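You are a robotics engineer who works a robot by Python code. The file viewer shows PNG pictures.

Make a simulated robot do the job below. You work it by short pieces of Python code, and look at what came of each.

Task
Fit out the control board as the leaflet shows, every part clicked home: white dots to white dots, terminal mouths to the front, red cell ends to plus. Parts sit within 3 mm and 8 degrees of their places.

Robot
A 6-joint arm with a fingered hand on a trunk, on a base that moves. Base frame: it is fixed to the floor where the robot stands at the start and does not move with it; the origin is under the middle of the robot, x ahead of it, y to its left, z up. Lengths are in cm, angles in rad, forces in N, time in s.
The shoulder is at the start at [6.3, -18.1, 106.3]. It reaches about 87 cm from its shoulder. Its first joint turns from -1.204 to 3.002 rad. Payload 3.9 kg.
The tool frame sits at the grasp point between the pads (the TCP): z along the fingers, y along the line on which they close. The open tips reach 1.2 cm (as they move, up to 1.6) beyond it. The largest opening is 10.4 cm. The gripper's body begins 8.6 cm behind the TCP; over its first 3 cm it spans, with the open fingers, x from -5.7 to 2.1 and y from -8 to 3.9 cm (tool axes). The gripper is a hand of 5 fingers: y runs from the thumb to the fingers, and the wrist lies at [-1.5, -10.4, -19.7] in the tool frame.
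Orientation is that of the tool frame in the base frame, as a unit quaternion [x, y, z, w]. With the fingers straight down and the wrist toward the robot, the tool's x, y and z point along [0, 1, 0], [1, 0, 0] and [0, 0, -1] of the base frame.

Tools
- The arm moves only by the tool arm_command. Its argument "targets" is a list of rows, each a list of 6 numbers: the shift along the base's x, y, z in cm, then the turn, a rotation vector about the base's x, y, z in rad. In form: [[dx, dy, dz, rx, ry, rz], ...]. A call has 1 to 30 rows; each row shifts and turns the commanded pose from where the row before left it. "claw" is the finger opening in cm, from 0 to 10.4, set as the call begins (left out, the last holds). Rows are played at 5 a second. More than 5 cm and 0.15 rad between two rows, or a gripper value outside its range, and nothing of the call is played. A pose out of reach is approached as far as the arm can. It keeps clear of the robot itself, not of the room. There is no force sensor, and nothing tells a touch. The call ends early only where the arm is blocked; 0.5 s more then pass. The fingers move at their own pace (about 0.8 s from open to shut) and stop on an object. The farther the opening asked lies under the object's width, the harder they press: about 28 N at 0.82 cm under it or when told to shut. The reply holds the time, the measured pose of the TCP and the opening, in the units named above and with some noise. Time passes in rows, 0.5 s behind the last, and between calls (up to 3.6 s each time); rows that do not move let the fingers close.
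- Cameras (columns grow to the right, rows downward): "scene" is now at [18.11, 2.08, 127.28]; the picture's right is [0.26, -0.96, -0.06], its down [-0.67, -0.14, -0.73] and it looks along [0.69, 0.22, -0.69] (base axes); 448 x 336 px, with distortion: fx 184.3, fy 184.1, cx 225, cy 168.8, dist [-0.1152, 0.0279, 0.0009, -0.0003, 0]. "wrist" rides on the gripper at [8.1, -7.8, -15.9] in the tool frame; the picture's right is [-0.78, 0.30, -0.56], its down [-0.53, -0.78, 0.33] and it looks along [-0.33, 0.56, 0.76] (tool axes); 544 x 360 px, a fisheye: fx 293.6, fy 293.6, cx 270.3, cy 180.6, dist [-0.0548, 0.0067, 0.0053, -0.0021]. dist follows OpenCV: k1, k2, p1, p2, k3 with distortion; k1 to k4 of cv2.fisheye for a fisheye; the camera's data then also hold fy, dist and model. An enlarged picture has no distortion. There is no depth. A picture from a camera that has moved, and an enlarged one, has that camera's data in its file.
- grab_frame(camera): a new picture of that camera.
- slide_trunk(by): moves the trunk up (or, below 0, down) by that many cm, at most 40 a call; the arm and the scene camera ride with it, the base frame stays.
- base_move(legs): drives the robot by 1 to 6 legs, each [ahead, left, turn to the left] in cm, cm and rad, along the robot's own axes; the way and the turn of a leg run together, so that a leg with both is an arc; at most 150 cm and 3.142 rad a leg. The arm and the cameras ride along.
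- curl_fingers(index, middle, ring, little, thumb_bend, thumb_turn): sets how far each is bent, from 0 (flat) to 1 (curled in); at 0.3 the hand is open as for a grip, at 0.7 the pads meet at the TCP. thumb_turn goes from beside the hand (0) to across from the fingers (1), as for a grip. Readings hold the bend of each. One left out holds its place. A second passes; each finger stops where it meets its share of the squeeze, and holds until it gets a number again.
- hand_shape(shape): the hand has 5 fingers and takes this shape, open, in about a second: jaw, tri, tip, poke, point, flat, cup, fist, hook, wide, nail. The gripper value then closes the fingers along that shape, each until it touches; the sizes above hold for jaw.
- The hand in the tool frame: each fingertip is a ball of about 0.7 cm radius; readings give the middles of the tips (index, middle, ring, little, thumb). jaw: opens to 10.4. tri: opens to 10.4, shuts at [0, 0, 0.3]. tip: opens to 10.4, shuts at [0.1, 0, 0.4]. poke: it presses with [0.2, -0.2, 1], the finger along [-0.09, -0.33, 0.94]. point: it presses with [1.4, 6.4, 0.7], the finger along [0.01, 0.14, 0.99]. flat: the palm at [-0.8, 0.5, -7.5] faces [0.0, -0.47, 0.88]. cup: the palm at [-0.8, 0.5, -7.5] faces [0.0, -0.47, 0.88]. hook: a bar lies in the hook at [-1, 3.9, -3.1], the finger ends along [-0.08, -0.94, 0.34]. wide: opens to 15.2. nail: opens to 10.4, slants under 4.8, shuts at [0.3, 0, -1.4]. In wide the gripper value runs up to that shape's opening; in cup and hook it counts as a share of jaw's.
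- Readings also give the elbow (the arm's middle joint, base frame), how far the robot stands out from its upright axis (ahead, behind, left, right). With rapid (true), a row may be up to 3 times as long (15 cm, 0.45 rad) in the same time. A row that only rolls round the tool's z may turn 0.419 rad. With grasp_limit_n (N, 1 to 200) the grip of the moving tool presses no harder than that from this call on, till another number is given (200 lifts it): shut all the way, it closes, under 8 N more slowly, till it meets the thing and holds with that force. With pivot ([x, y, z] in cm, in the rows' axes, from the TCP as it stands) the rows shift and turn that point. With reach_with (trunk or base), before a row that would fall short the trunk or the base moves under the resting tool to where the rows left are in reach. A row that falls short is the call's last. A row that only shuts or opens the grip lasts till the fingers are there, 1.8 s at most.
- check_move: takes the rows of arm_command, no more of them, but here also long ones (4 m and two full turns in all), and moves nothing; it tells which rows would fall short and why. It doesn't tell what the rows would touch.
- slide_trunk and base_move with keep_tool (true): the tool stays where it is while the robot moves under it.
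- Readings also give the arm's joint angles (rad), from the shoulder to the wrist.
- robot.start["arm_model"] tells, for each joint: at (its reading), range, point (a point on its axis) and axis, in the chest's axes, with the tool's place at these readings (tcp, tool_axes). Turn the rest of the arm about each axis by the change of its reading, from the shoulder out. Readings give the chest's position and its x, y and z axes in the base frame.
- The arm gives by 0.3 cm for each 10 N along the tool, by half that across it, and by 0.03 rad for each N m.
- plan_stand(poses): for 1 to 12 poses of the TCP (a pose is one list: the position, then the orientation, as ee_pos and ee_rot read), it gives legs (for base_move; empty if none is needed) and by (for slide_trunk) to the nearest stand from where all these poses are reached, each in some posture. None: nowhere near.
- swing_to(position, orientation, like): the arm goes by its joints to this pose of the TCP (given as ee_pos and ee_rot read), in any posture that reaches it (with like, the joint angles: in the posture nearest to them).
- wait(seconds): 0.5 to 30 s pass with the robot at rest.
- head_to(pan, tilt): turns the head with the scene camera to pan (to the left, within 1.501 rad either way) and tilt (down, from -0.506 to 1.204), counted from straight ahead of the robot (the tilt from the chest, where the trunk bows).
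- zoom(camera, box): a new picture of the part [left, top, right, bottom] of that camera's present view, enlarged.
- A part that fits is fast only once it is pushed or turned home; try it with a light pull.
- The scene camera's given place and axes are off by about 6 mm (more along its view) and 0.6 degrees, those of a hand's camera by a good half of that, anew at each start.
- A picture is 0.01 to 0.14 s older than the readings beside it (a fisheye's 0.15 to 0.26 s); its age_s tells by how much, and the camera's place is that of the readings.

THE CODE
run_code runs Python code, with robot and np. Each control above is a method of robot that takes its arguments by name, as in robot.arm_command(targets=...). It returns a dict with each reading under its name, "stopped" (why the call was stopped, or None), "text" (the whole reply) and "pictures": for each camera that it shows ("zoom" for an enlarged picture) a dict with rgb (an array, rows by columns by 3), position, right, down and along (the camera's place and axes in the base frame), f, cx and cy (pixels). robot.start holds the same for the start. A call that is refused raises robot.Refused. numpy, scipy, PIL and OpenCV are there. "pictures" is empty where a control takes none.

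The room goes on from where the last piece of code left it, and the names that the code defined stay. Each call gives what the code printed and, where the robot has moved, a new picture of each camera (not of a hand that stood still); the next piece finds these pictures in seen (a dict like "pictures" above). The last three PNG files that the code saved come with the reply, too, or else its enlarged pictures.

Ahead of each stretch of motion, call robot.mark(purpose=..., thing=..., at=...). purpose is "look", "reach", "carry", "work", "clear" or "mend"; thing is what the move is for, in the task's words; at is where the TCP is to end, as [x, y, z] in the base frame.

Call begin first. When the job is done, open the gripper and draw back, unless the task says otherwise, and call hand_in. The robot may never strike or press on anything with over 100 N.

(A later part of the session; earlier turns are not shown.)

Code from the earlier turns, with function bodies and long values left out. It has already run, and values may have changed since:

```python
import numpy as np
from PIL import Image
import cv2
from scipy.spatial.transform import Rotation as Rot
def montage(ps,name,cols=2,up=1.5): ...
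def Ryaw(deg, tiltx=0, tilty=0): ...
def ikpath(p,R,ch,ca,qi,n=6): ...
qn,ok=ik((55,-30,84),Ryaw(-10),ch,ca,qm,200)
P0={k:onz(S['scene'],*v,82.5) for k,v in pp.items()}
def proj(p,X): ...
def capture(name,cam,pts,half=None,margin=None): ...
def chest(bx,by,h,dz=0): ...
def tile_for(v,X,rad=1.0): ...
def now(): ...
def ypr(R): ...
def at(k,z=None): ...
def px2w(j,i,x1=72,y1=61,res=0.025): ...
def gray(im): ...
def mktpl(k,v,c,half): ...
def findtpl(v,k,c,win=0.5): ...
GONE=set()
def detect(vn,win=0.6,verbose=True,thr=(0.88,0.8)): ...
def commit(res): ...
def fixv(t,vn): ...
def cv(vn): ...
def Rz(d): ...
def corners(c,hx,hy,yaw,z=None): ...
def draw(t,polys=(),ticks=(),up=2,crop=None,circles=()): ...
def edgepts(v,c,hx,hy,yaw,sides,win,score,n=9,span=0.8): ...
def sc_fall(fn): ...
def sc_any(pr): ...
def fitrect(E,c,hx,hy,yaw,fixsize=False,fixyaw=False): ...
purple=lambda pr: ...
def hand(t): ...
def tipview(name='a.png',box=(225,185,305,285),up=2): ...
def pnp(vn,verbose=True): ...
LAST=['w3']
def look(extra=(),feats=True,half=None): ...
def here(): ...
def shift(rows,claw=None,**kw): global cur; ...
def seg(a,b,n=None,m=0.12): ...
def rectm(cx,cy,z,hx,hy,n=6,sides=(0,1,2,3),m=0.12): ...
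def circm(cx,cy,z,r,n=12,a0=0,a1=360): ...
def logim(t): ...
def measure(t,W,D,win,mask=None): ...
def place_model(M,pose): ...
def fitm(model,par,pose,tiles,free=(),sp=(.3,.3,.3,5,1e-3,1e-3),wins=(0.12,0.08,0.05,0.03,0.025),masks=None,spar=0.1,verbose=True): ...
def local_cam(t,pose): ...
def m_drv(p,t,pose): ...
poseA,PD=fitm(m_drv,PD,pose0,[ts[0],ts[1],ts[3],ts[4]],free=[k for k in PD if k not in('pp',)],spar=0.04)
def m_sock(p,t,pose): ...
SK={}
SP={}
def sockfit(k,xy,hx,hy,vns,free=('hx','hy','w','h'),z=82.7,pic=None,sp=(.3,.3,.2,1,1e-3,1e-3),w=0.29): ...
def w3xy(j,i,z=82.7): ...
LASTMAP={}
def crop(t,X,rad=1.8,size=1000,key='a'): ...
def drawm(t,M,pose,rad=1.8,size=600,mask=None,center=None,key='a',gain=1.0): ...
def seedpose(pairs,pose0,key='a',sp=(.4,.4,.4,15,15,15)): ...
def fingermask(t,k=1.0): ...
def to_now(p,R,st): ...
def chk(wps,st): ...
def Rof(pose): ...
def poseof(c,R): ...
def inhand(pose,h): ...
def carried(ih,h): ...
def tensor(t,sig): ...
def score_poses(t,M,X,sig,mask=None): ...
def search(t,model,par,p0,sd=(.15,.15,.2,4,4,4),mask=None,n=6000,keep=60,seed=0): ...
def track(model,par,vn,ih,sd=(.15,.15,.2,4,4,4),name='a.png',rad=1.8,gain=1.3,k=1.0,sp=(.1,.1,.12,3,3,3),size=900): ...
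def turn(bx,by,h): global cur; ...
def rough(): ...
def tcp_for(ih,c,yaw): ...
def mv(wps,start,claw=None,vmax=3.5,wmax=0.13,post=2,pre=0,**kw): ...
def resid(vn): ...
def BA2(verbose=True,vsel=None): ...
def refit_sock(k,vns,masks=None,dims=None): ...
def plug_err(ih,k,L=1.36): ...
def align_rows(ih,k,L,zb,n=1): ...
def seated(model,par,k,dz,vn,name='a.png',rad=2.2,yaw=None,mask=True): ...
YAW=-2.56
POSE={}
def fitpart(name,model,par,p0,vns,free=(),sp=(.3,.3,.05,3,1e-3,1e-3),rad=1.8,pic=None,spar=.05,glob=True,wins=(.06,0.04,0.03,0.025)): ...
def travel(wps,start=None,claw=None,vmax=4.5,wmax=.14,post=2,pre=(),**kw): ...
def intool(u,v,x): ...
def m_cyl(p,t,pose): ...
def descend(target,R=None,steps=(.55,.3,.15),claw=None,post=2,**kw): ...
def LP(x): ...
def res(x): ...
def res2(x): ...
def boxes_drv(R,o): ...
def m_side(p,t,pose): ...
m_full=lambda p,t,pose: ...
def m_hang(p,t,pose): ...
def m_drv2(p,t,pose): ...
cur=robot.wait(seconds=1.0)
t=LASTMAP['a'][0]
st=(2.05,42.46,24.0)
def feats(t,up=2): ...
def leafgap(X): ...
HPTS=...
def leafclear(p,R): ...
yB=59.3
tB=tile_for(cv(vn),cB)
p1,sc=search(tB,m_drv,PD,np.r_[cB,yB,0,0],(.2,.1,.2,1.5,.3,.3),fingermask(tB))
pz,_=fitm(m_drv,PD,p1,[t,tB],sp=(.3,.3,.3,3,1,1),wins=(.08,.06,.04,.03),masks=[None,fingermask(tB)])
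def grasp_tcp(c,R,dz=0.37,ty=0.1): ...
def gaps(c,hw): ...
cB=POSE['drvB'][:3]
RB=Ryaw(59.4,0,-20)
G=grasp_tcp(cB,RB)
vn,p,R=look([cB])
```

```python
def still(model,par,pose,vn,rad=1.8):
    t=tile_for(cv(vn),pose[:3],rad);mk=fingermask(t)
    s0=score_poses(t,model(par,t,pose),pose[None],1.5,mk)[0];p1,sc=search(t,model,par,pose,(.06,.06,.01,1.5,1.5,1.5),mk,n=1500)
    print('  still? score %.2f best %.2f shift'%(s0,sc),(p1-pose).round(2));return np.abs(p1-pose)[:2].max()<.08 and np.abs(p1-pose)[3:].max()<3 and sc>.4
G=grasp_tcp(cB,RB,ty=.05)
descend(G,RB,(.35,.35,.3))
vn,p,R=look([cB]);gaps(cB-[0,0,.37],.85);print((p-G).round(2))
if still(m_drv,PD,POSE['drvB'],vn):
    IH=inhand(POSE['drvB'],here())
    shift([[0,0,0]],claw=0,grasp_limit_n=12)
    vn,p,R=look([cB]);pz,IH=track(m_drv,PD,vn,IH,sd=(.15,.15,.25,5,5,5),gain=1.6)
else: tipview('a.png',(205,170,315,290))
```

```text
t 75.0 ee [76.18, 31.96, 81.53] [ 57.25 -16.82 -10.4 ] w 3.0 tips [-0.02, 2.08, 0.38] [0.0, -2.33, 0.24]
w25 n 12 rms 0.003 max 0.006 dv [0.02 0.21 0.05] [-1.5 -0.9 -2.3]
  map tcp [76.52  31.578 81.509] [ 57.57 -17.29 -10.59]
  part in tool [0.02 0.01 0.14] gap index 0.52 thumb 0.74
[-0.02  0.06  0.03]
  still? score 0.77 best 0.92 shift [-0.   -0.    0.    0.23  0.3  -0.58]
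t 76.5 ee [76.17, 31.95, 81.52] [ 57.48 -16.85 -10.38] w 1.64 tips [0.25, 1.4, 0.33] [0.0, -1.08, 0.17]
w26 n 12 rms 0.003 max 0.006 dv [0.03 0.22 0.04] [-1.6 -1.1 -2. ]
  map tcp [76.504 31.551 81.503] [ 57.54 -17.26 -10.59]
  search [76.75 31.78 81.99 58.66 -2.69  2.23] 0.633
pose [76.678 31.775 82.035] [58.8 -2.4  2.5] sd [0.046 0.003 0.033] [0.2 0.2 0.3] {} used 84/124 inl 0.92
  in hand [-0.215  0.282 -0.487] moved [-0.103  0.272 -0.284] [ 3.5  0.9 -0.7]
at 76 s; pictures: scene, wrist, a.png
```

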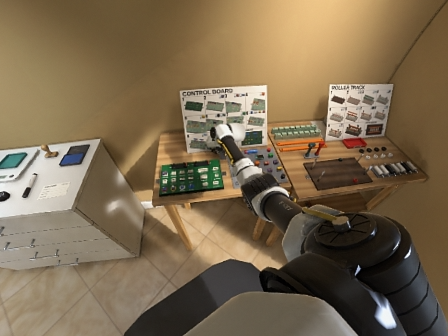

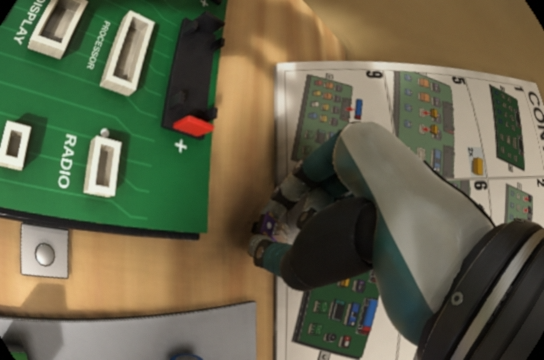

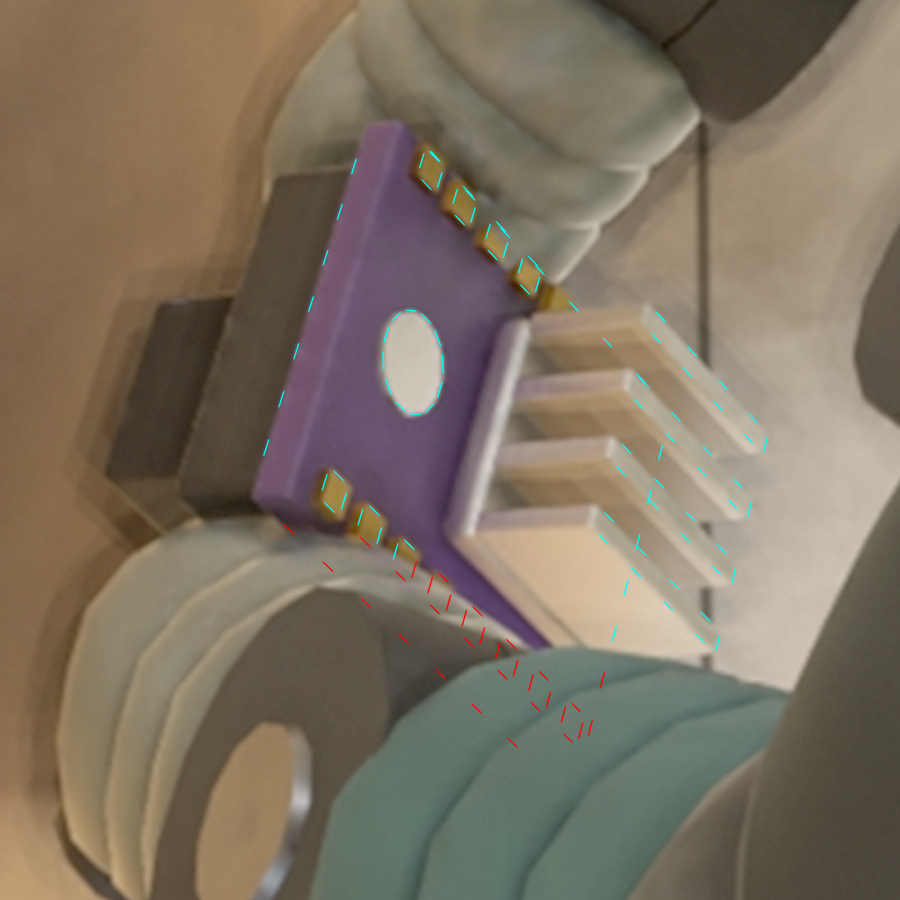

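```python
def m_drv3(p,t,pose):
    c=Rof(pose).T@(t['position']-pose[:3]);sx=0 if c[0]>0 else 2;sy=3 if c[1]>0 else 1;o=m_drv(p,t,pose)
    for hx,hy,z0,z1 in((p['bx'],p['by'],-.3,-p['bh']),(p['qx'],p['qy'],-1.1,-p['L'])):
        for s in(sx,sy):
            h,H,cc=(hx,p['hx'],abs(c[0])) if s%2==0 else (hy,p['hy'],abs(c[1]))
            if z1>-1: vis=(-z1-p['th'])*cc/c[2]>H-h+.04
            else: vis=(-z1-p['bh'])*cc/c[2]>(p['bx'] if s%2==0 else p['by'])-h+.04
            if vis:o+=rectm(0,0,z1,hx,hy,6,(s,))
    return o
PD.update(bx=.75,by=1.0,bh=.68,qx=.41,qy=.65,L=1.36)
_,PDx=fitm(m_drv3,PD,POSE['drvB'],[tile_for(cv(v),cB) for v in('w23','w24','w25')],free=('bh','L','qy','by'),sp=(.02,.02,.02,1,.2,.2),spar=.03)
PD.update({k:PDx[k] for k in('bh','L','qy','by')})
pz,IH=track(m_drv3,PD,vn,IH,sd=(.05,.05,.05,1,1,1),name=None)
GONE.add('drvB')
def carry_to(k,ih,L,lift=3.6,via=(),h=1.0,yaw=None,pre=None,vmax=4.5,back=0.0):
    p,R=here();tp,tR=tcp_for(ih,SK[k][:3]+[0,0,L+h],YAW if yaw is None else yaw)
    zt=max(p[2]+lift,tp[2]+1.2,85.8)
    wps=[(p+[0,0,.5],R,.5),(p+[0,0,1.5],R),(np.r_[p[:2]+[-back,0],p[2]+lift],R)]+list(via)
    d=tp[:2]-wps[-1][0][:2];d/=np.linalg.norm(d)
    wps+=[(np.r_[tp[:2]-2.5*d,zt],tR),(tp+[0,0,1.0],tR,2.5),(tp,tR)]
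    travel(wps,vmax=vmax)
robot.mark(purpose='carry',thing='fallen driver',at=(SK['S4'][:3]+[0,0,0]).tolist())
carry_to('S4',IH,PD['L'],lift=4.6,back=1.0)
vn,p,R=look([SK['S4'][:3]+[0,0,2.3],SK['S4'][:3]]);pz,IH=track(m_drv3,PD,vn,IH,sd=(.1,.1,.1,3,3,3),rad=2.2);e,pz=plug_err(IH,'S4',PD['L'])
```

```text
pose [76.549 31.566 81.743] [59.5  0.2 -0.3] sd [0.007 0.001 0.006] [0.1 0.1 0.1] {'bh': 0.621, 'L': 1.36, 'qy': 0.644, 'by': 1.006} used 410/438 inl 0.84
  search [76.68 31.77 82.03 58.49 -2.52  2.53] 0.635
pose [76.647 31.773 82.057] [58.8 -2.4  2.7] sd [0.027 0.003 0.021] [0.2 0.2 0.2] {} used 100/148 inl 0.87
  in hand [-0.199  0.265 -0.517] moved [ 0.016 -0.017 -0.029] [ 0.   0.1 -0. ]
t 79.8 ee [64.95, 45.8, 84.45] [ -3.46  -2.65 -21.11] w 1.6 tips [0.09, 1.33, 0.32] [0.0, -1.08, 0.17]
  q [ 0.56 -0.22  0.    1.08 -0.87 -1.2   0.55]
w27 n 22 rms 0.007 max 0.035 dv [ 0.17  0.14 -0.01] [-2.3 -1.7 -1.7]
  map tcp [64.971 45.313 84.503] [ -3.14  -2.68 -21.55]
  search [65.2  45.26 85.08 -2.84 -0.7  -0.16] 0.732
pose [65.208 45.261 85.077] [-2.2 -0.5 -0.8] sd [0.013 0.019 0.016] [0.2 0.2 0.2] {} used 97/148 inl 0.88
  in hand [-0.244  0.274 -0.503] moved [-0.045  0.01   0.014] [-0.7 -0.2  0.1]
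  plug bottom to socket top [ 0.27   0.185 -1.023] yaw err -0.4 tilt [-0.5 -0.8]
at 80 s; pictures: scene, wrist, a.png
```

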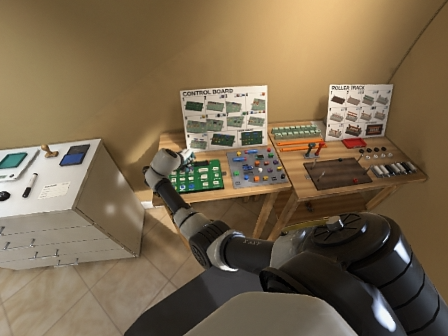

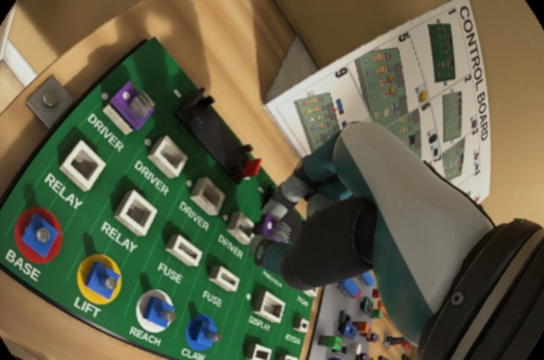

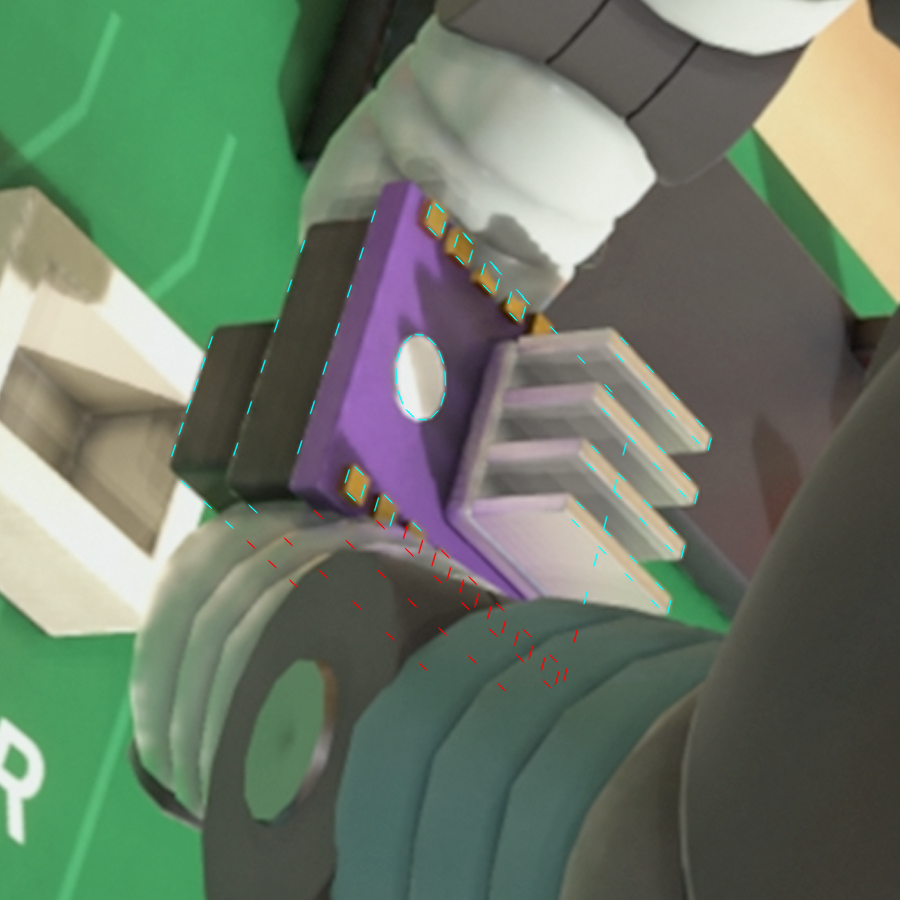

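```python
capture(vn,'wrist',[SK[k][:3] for k in('S1','S2','S3','F1','F2')],margin=2.4)
ims=[]
for k in('S4','S3'):
    t=tile_for(cv(vn),SK[k][:3],1.5);hxi,hyi=SP[k]['hx']-.3,SP[k]['hy']-.3
    im=drawm(t,rectm(0,0,0,hxi,hyi,8),SK[k],1.3,600,gain=1.0);A=LASTMAP['a'][1]
    c=corners(SK[k][:3],hxi,hyi,YAW)[1]
    for d in np.arange(0,.91,.1):
        u=proj(t,c-[0,0,d])[0]@A[:,:2].T+A[:,2];cv2.circle(im,tuple(np.round(u).astype(int)),2,(255,0,0) if round(d*10)%5==0 else (255,255,0),-1)
    ims.append(im)
for v in('w15','w9'):
    k='R2';t=tile_for(cv(v),SK[k][:3],1.5);hxi,hyi=SP[k]['hx']-.3,SP[k]['hy']-.3
    im=drawm(t,rectm(0,0,0,hxi,hyi,8),SK[k],1.3,600,gain=1.0);A=LASTMAP['a'][1];c=corners(SK[k][:3],hxi,hyi,YAW)[1]
    for d in np.arange(0,.91,.1):
        u=proj(t,c-[0,0,d])[0]@A[:,:2].T+A[:,2];cv2.circle(im,tuple(np.round(u).astype(int)),2,(255,0,0) if round(d*10)%5==0 else (255,255,0),-1)
    ims.append(im)
montage(ims,'b.png',2,1)
seated(m_drv3,PD,'S1',.7,vn,mask=False,rad=1.7);
```

```text
pose [66.016 56.825 83.383] [-3.  -0.6 -0.5] sd [0.004 0.001 0.006] [0.1 0.2 0.2] {} used 121/136 inl 0.80
  S1 top above socket 0.706  (score 1.03)
at 80 s; pictures: b.png, a.png
```

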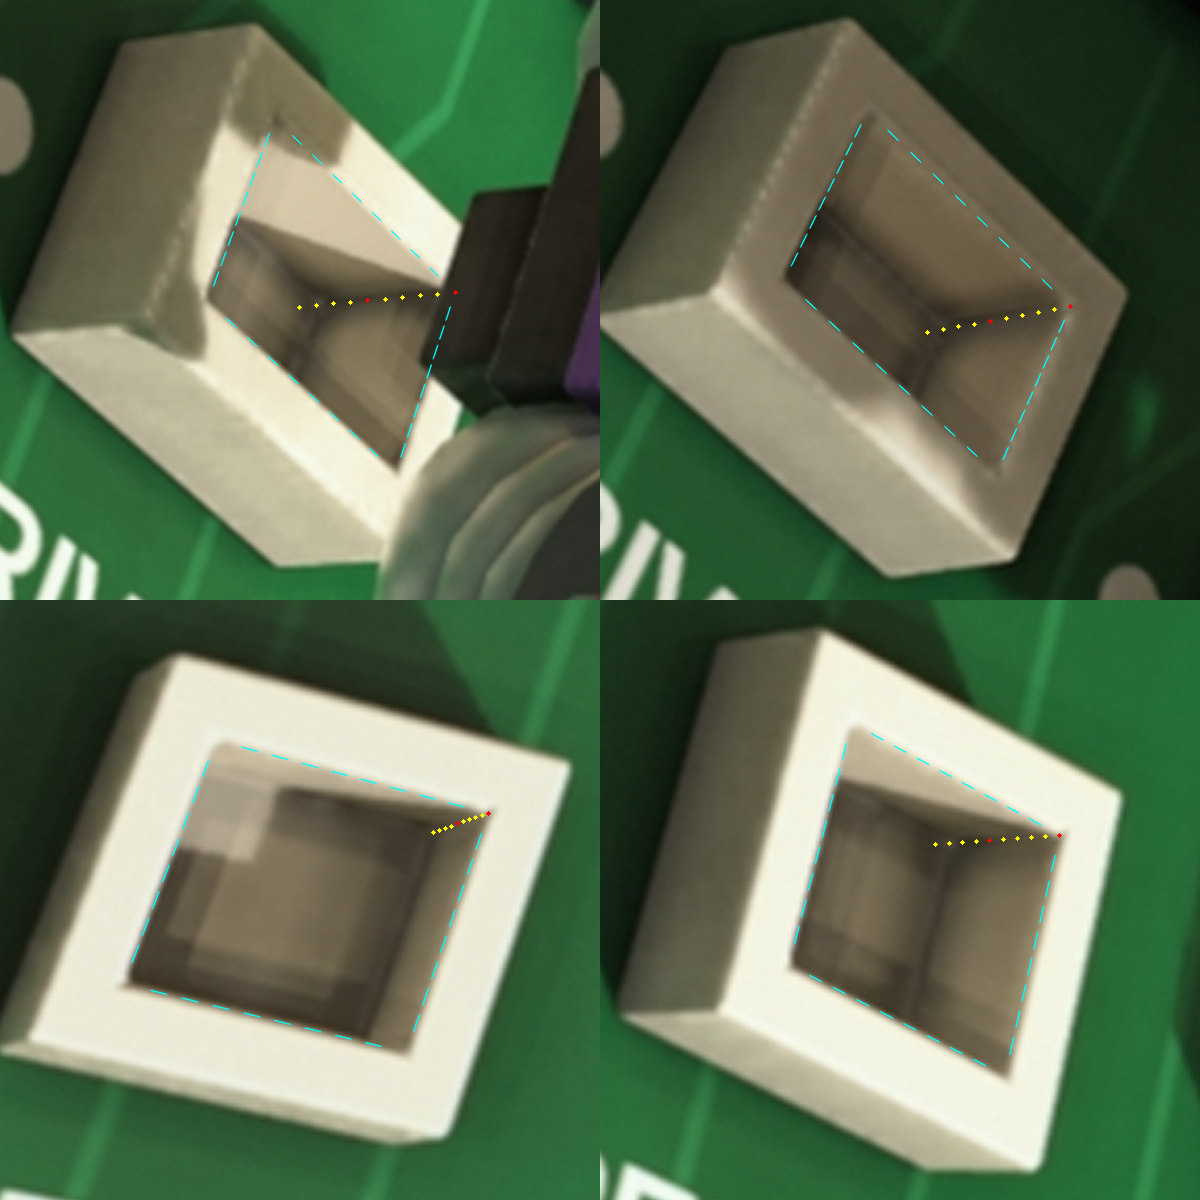

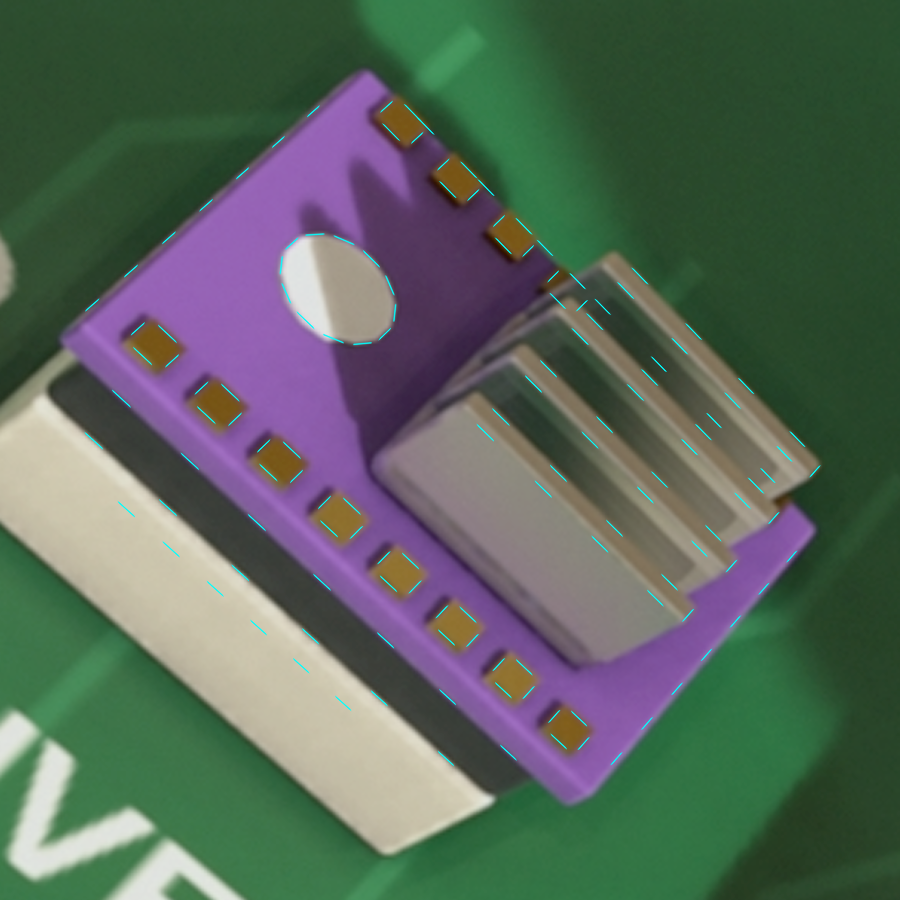

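```python
def align(k,ih,L,zb,yaw=None,split=(.6,.4)):
    p,R=here();tp,tR=tcp_for(ih,SK[k][:3]+[0,0,L+zb],YAW if yaw is None else yaw);d=tp-p;rv=Rot.from_matrix(tR@R.T).as_rotvec()
    return [np.r_[d[:2]*(i==0),d[2]*s,rv*(i==0)] for i,s in enumerate(split)]
Z=[[0]*6]
L=PD['L']
shift(align('S4',IH,L,.3)+Z*2)
vn,p,R=look([SK['S4'][:3]+[0,0,1.5]]);pz,IH=track(m_drv3,PD,vn,IH,sd=(.05,.05,.05,2,2,2),rad=2.2);e,pz=plug_err(IH,'S4',L)
```

```text
t 80.7 ee [65.34, 46.07, 83.81] [ -3.48  -1.51 -20.42] w 1.6 tips [0.09, 1.33, 0.32] [0.0, -1.08, 0.17]
w28 n 22 rms 0.007 max 0.024 dv [0.12 0.14 0.2 ] [-2.9 -4.  -1.8]
  map tcp [65.326 45.423 83.728] [ -3.24  -1.51 -20.83]
  search [65.57 45.36 84.29 -3.15  0.41  0.78] 0.755
pose [65.573 45.363 84.298] [-2.6  0.3  0.2] sd [0.014 0.02  0.017] [0.2 0.2 0.2] {} used 98/148 inl 0.85
  in hand [-0.244  0.275 -0.505] moved [ 0.     0.    -0.001] [-0.1  0.  -0.1]
  plug bottom to socket top [-0.07   0.066 -0.244] yaw err 0.0 tilt [0.3 0.2]
at 81 s; pictures: scene, wrist, a.png
```

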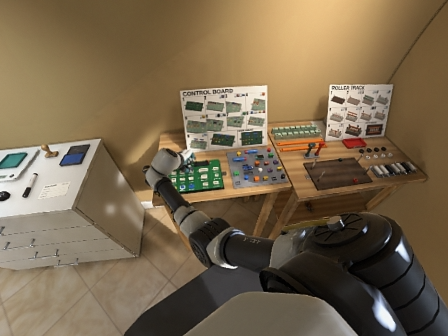

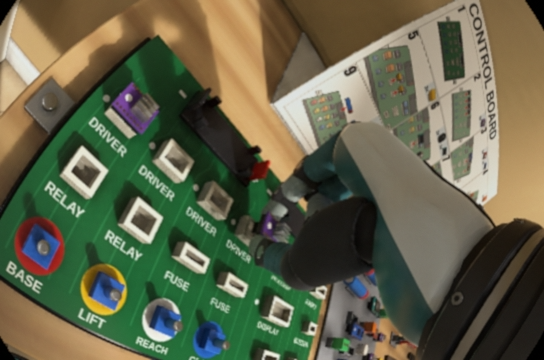

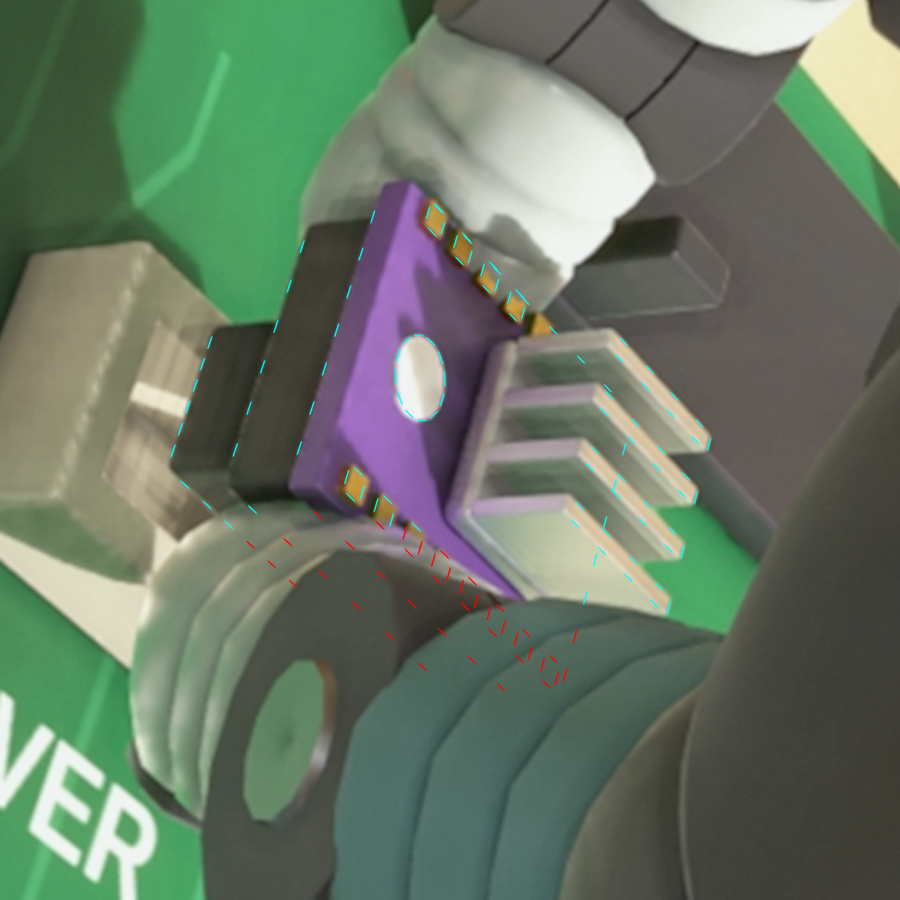

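```python
shift([[e[0],e[1],-.06],[0,0,0],[0,0,-.3],[0,0,-.3]]+Z*2)
vn,p,R=look([SK['S4'][:3]+[0,0,1.]]);pz,IH=track(m_drv,PD,vn,IH,sd=(.05,.05,.1,2,2,2),rad=2.2);e,pz=plug_err(IH,'S4',L)
```

```text
t 82.1 ee [65.17, 46.01, 83.2] [ -3.47  -1.44 -20.34] w 1.61 tips [0.09, 1.33, 0.32] [0.08, -1.09, 0.15]
w29 n 20 rms 0.005 max 0.021 dv [ 0.36  0.17 -0.05] [ 1.  -0.9 -0.7]
  map tcp [65.273 45.486 83.292] [ -3.27  -1.7  -20.83]
  search [65.52 45.44 83.89 -3.32  0.25 -0.13] 0.803
pose [65.489 45.483 83.923] [-3.6  0.3  0.1] sd [0.022 0.035 0.028] [0.2 0.3 0.2] {} used 83/124 inl 0.88
  in hand [-0.213  0.246 -0.582] moved [ 0.031 -0.029 -0.078] [ 0.4 -0.   0.9]
  plug bottom to socket top [ 0.012 -0.055  0.131] yaw err 1.0 tilt [0.3 0.1]
at 82 s; pictures: scene, wrist, a.png
```

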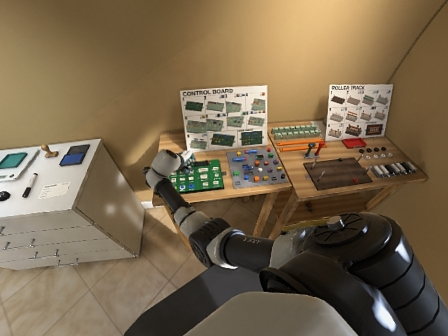

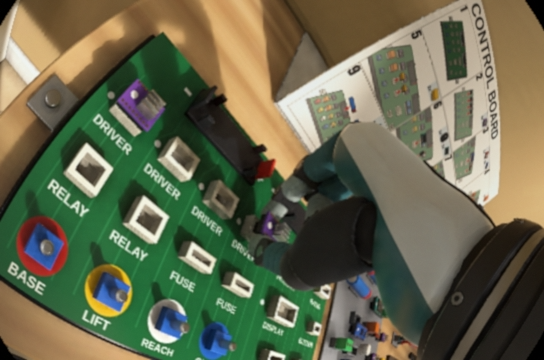

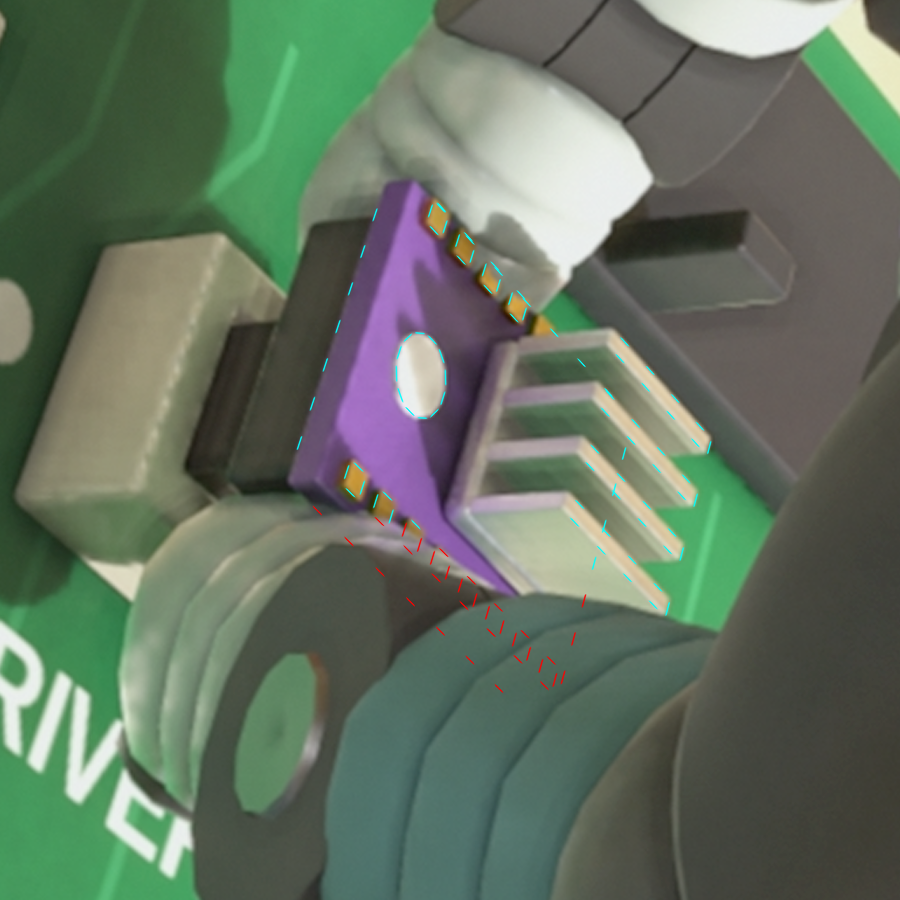

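```python
robot.mark(purpose='work',thing='second driver',at=(SK['S4'][:3]).tolist())
z0=here()[0][2]
shift([[0,0,-.25],[0,0,-.25]]+Z*2)
vn,p,R=look([SK['S4'][:3]+[0,0,1.]]);print('dz',p[2]-z0);pz=seated(m_drv,PD,'S4',.9,vn)
```

```text
t 82.9 ee [65.16, 45.99, 82.84] [ -3.64  -1.49 -20.42] w 1.61 tips [0.09, 1.33, 0.32] [-0.05, -1.12, 0.2]
w30 n 19 rms 0.005 max 0.015 dv [0.13 0.24 0.25] [-0.9 -2.5 -0.9]
  map tcp [65.241 45.529 82.807] [ -3.28  -1.63 -20.8 ]
dz -0.4846076342420105
pose [65.51  45.442 83.395] [-3.8 -3.7  1.8] sd [0.003 0.004 0.004] [0.2 0.2 0.2] {} used 83/124 inl 0.81
  S4 top above socket 0.701  (score 0.74)
at 83 s; pictures: scene, wrist, a.png
```

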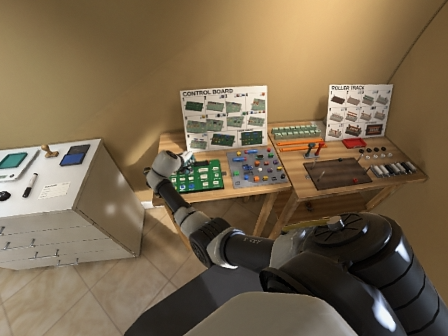

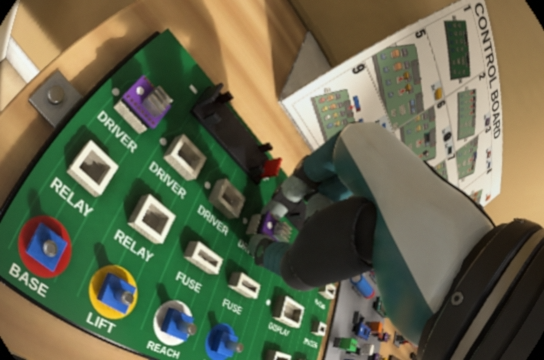

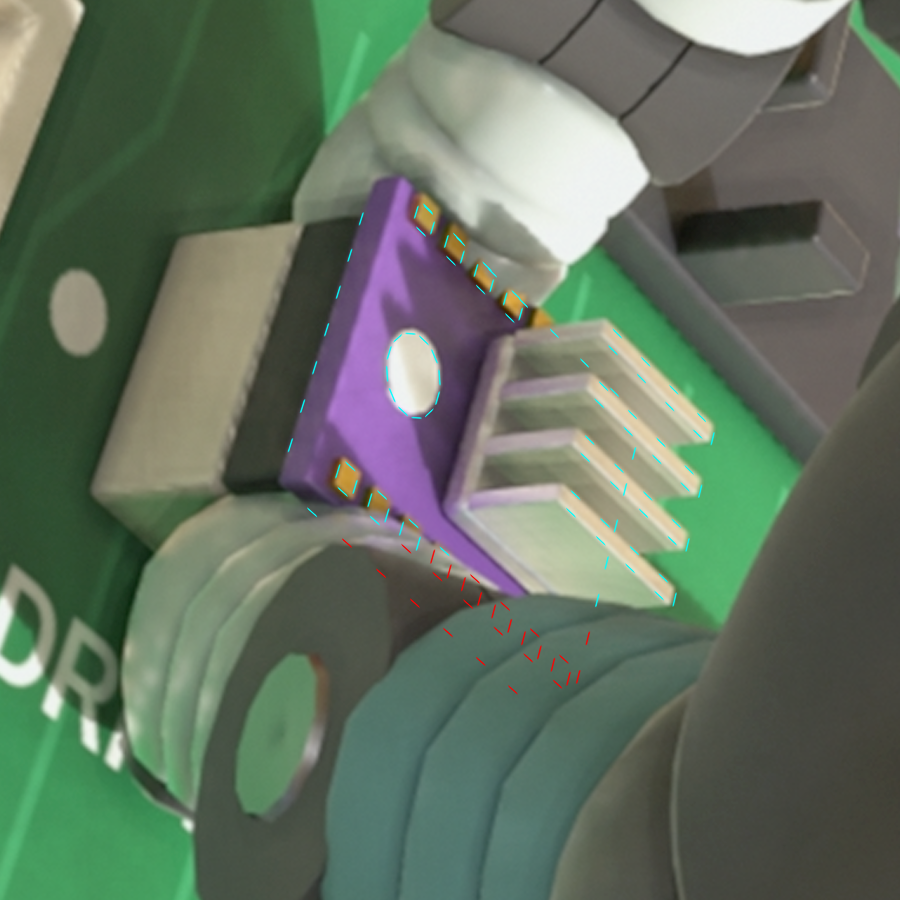

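```python
z0=here()[0][2]
shift([[0,-.03,-.2],[0,0,-.2]]+Z*2)
vn,p,R=look([SK['S4'][:3]+[0,0,1.]]);print('dz',p[2]-z0);pz=seated(m_drv,PD,'S4',.7,vn)
```

```text
t 83.8 ee [65.17, 46.0, 82.81] [ -3.64  -1.49 -20.27] w 1.61 tips [0.09, 1.33, 0.32] [-0.05, -1.12, 0.2]
w31 n 20 rms 0.007 max 0.026 dv [0.11 0.24 0.25] [-0.6 -1.8 -0.5]
  map tcp [65.249 45.548 82.775] [ -3.38  -1.71 -20.71]
dz -0.03257171431300776
pose [65.51  45.443 83.382] [-3.3 -0.5  0.4] sd [0.003 0.004 0.004] [0.2 0.2 0.2] {} used 87/124 inl 0.83
  S4 top above socket 0.688  (score 0.72)
at 84 s; pictures: scene, wrist, a.png
```

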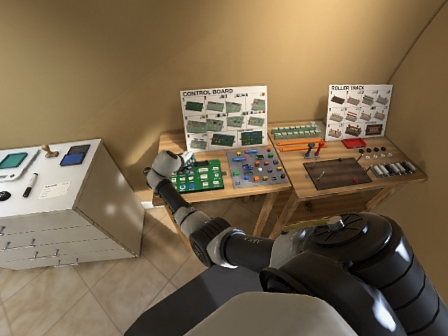

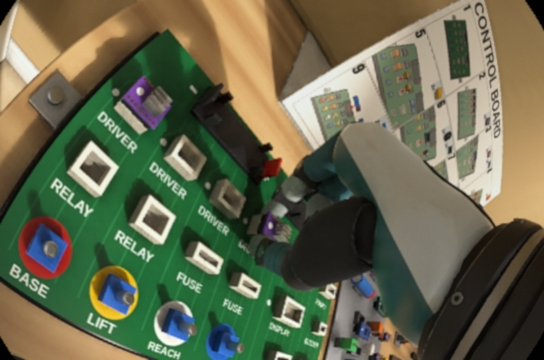

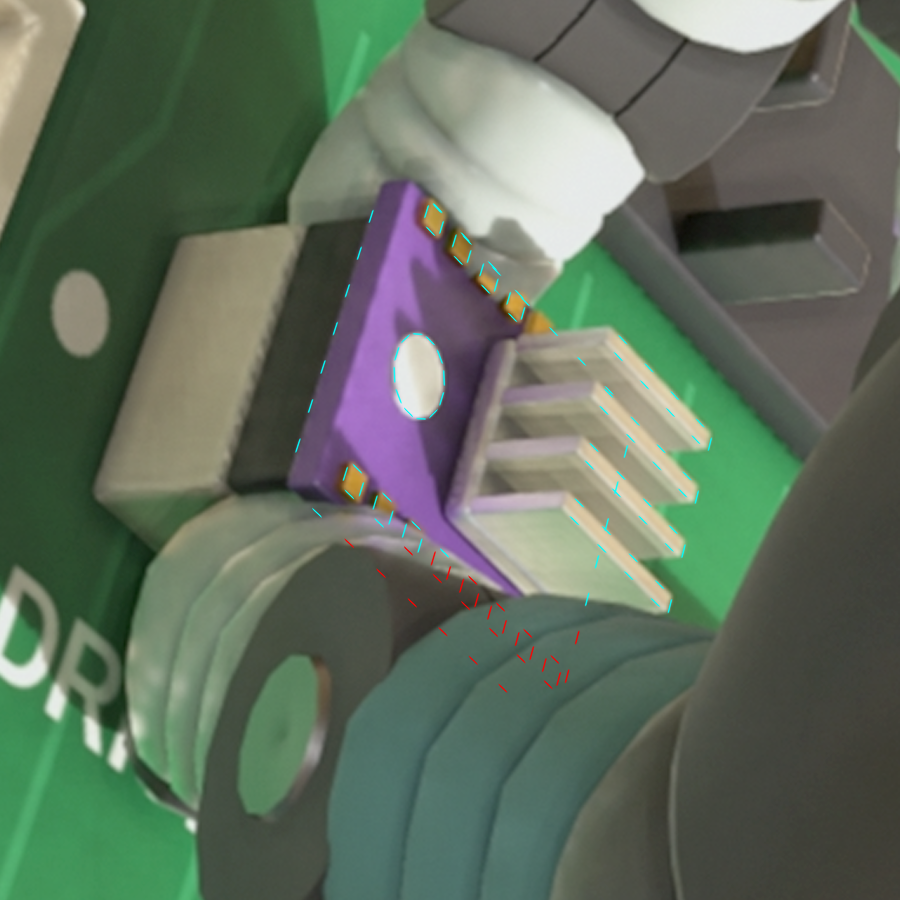

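```python
def pulltest(defl,up=.45,n=2):
    rows=[[0,0,defl/2],[0,0,defl/2],[0,0,0],[0,0,up/2],[0,0,up/2]]+Z*2
    shift(rows,claw=0,grasp_limit_n=n)
robot.mark(purpose='clear',thing='second driver',at=[65.2,45.5,84])
z0=here()[0][2];pulltest(.6)
vn,p,R=look([SK['S4'][:3]+[0,0,1.]]);print('dz',p[2]-z0);pz=seated(m_drv,PD,'S4',.7,vn)
```

```text
t 85.7 ee [65.3, 46.12, 83.17] [ -3.47  -1.44 -20.34] w 1.5 tips [0.08, 1.62, 0.36] [0.09, -1.23, 0.29]
w32 n 20 rms 0.006 max 0.026 dv [0.21 0.17 0.17] [-2.  -1.4 -1.8]
  map tcp [65.272 45.482 83.144] [ -3.24  -1.61 -20.83]
dz 0.3694932825364674
pose [65.509 45.442 83.382] [-3.2 -0.3  0.1] sd [0.003 0.004 0.004] [0.2 0.2 0.2] {} used 91/124 inl 0.85
  S4 top above socket 0.688  (score 0.81)
at 86 s; pictures: scene, wrist, a.png
```

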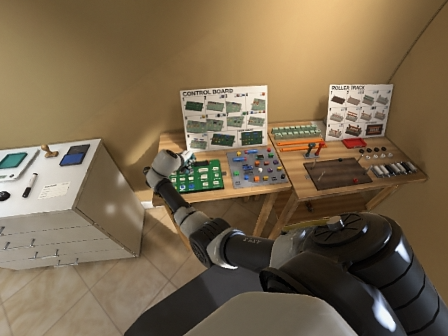

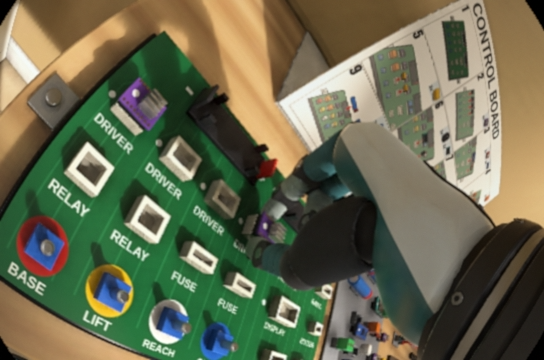

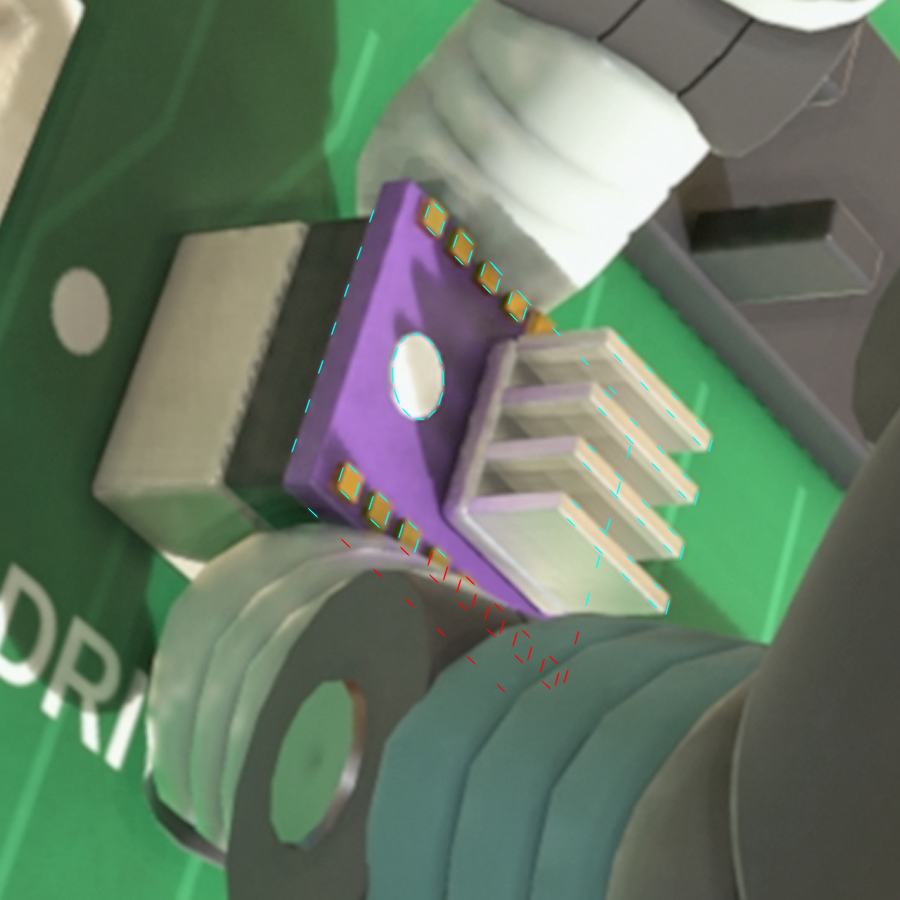

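```python
DT=np.array([.18,.05,0])
def rows_path(p0,R0,wps,vmax=3.0,wmax=0.12):
    rows=[];R=R0;p=np.array(p0,float)+R@DT
    for w in wps:
        Rw=w[1];pw=np.array(w[0],float)+Rw@DT;vm=w[2] if len(w)>2 else vmax
        d=pw-p;rv=Rot.from_matrix(Rw@R.T).as_rotvec()
        n=max(1,int(np.ceil(max(np.linalg.norm(d)/vm,np.linalg.norm(rv)/wmax)-1e-6)))
        rows+=[np.r_[d/n,rv/n].tolist()]*n;p,R=pw,Rw
    return rows
def leave_and_reach(G,R1,claw,via=(),zt=86.2,hov=1.7,leave=True,start=None,open0=None):
    p,R=start or here();wps=[];pre=[]
    if leave:
        pre=Z;wps=[(p+[0,0,1.0],R),(p+[0,0,2.3],R)]
    a=wps[-1][0] if wps else p
    d=G[:2]-(via[-1][0][:2] if len(via) else a[:2]);d=d/np.linalg.norm(d)
    wps+=list(via)+[(np.r_[G[:2]-3*d,max(zt-.4,G[2]+hov+1.5)],R1),(G+[0,0,hov+1.0],R1),(G+[0,0,hov],R1)]
    travel(wps,start=(p,R),claw=claw,pre=pre,grasp_limit_n=12)
def relook(name,model,par,rad=1.8,sp=(.2,.2,.02,2,1e-3,1e-3),pic='a.png',extra=()):
    pose=POSE[name];vn,p,R=look([pose[:3]]+list(extra));t=tile_for(cv(vn),pose[:3],rad);mk=fingermask(t)
    p1,sc=search(t,model,par,pose,(.1,.1,.005,1,.01,.01),mk,n=1500)
    pz,_=fitm(model,par,p1,[t],sp=sp,wins=(.05,.04,.03),masks=[mk]);print('  moved',(pz-pose)[:4].round(2),'score %.2f'%sc);POSE[name]=pz
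    if pic:Image.fromarray(drawm(t,model(par,t,pz),pz,rad+.6,800,mask=mk,gain=1.3)).save(pic)
    return pz
def grab(name,model,par,R1,hw,dz=.37,force=12,ty=.05,rad=1.8,off=(0,0,0),sd=(.15,.15,.25,5,5,5)):
    pose=POSE[name];G=grasp_tcp(pose[:3]+off,R1,dz,ty)
    descend(G,R1,(.3,.3,.25,.15))
    vn,p,R=look([pose[:3]]);gaps(pose[:3]-[0,0,dz],hw);print('  off',(p-G).round(2))
    if not still(model,par,pose,vn,rad): tipview('a.png',(205,170,315,290));raise RuntimeError('part moved')
    ih=inhand(pose,here());shift(Z,claw=0,grasp_limit_n=force);GONE.add(name)
    vn,p,R=look([pose[:3]]);pz,ih=track(model,par,vn,ih,sd=sd,gain=1.5,rad=rad);return ih
Y0=Ryaw(YAW)
G=grasp_tcp(POSE['drvC'],Y0,ty=.05)
robot.mark(purpose='reach',thing='third driver',at=G.tolist())
leave_and_reach(G,Y0,3.0,via=[((64.5,41,86.5),Ryaw(YAW,0,-15)),((61,22,86.2),Y0)],zt=85.6)
relook('drvC',m_drv,PD);
```

```text
t 89.9 ee [59.49, 9.94, 84.01] [-2.59  0.08  0.24] w 2.94 tips [-0.01, 2.32, 0.4] [-0.06, -2.29, 0.3]
  q [-0.3   1.03  0.    1.76  0.51 -0.86  0.85]
w33 n 6 rms 0.002 max 0.004 dv [ 0.08 -0.05  0.03] [ 0.6 -0.1  1.5]
  map tcp [59.69   9.646 83.969] [-2.4  -0.1  -0.19]
pose [59.785  9.453 82.348] [-2.5  0.   0. ] sd [0.007 0.008 0.015] [0.1 0.  0. ] {} used 119/124 inl 0.77
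  moved [-0.01  0.01  0.02  0.11] score 1.03
at 90 s; pictures: scene, wrist, a.png
```

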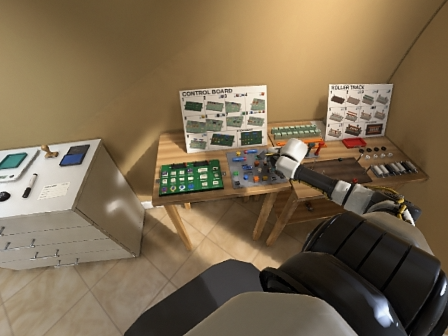

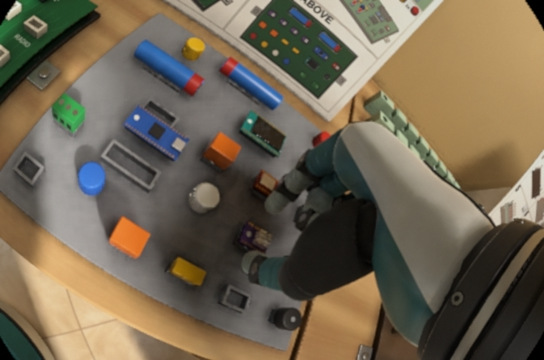

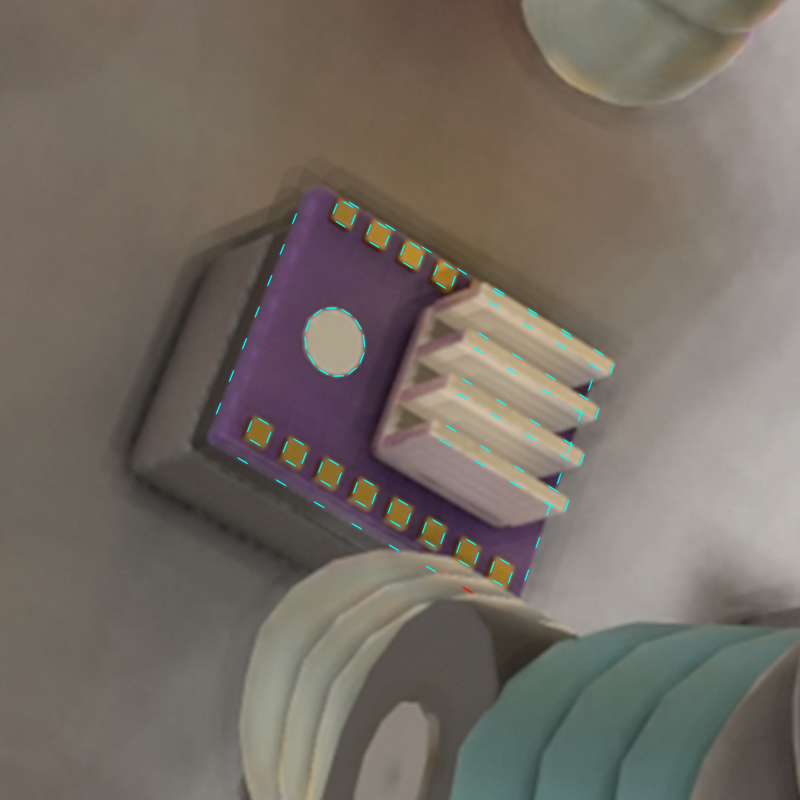

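```python
capture(LAST[0],'wrist',[v+[.6,0,0] for k,v in P0.items() if k not in('drvA','drvB')],margin=2.4)
IH=grab('drvC',m_drv,PD,Y0,.85)
```

```text
t 91.2 ee [59.62, 9.63, 82.17] [-3.24  0.07  0.41] w 2.94 tips [-0.01, 2.32, 0.4] [-0.06, -2.29, 0.3]
w34 n 6 rms 0.003 max 0.008 dv [ 0.06 -0.02 -0.1 ] [-0.3 -0.2  1.8]
  map tcp [59.718  9.301 81.958] [-2.9  -0.12 -0.14]
  part in tool [ 0.15  0.06 -0.02] gap index 0.71 thumb 0.75
  off [-0.01 -0.1  -0.12]
  still? score 0.88 best 1.01 shift [ 0.    0.   -0.   -0.13  0.07  0.49]
t 92.7 ee [59.61, 9.62, 82.17] [-3.24  0.07  0.41] w 1.25 tips [0.02, 1.18, 0.36] [0.0, -1.17, 0.27]
w35 n 5 rms 0.003 max 0.006 dv [ 0.06 -0.03 -0.1 ] [-0.2  0.3  1.6]
  map tcp [59.719  9.297 81.976] [-2.89 -0.13 -0.18]
  search [59.91  9.44 82.52 -1.39  0.73  2.15] 0.792
pose [59.875  9.469 82.595] [-2.1 -0.2  2.9] sd [0.013 0.013 0.024] [0.2 0.3 0.2] {} used 97/124 inl 0.72
  in hand [ 0.178  0.148 -0.619] moved [ 0.024  0.088 -0.229] [ 2.9 -0.3 -0.5]
at 93 s; pictures: scene, wrist, a.png
```

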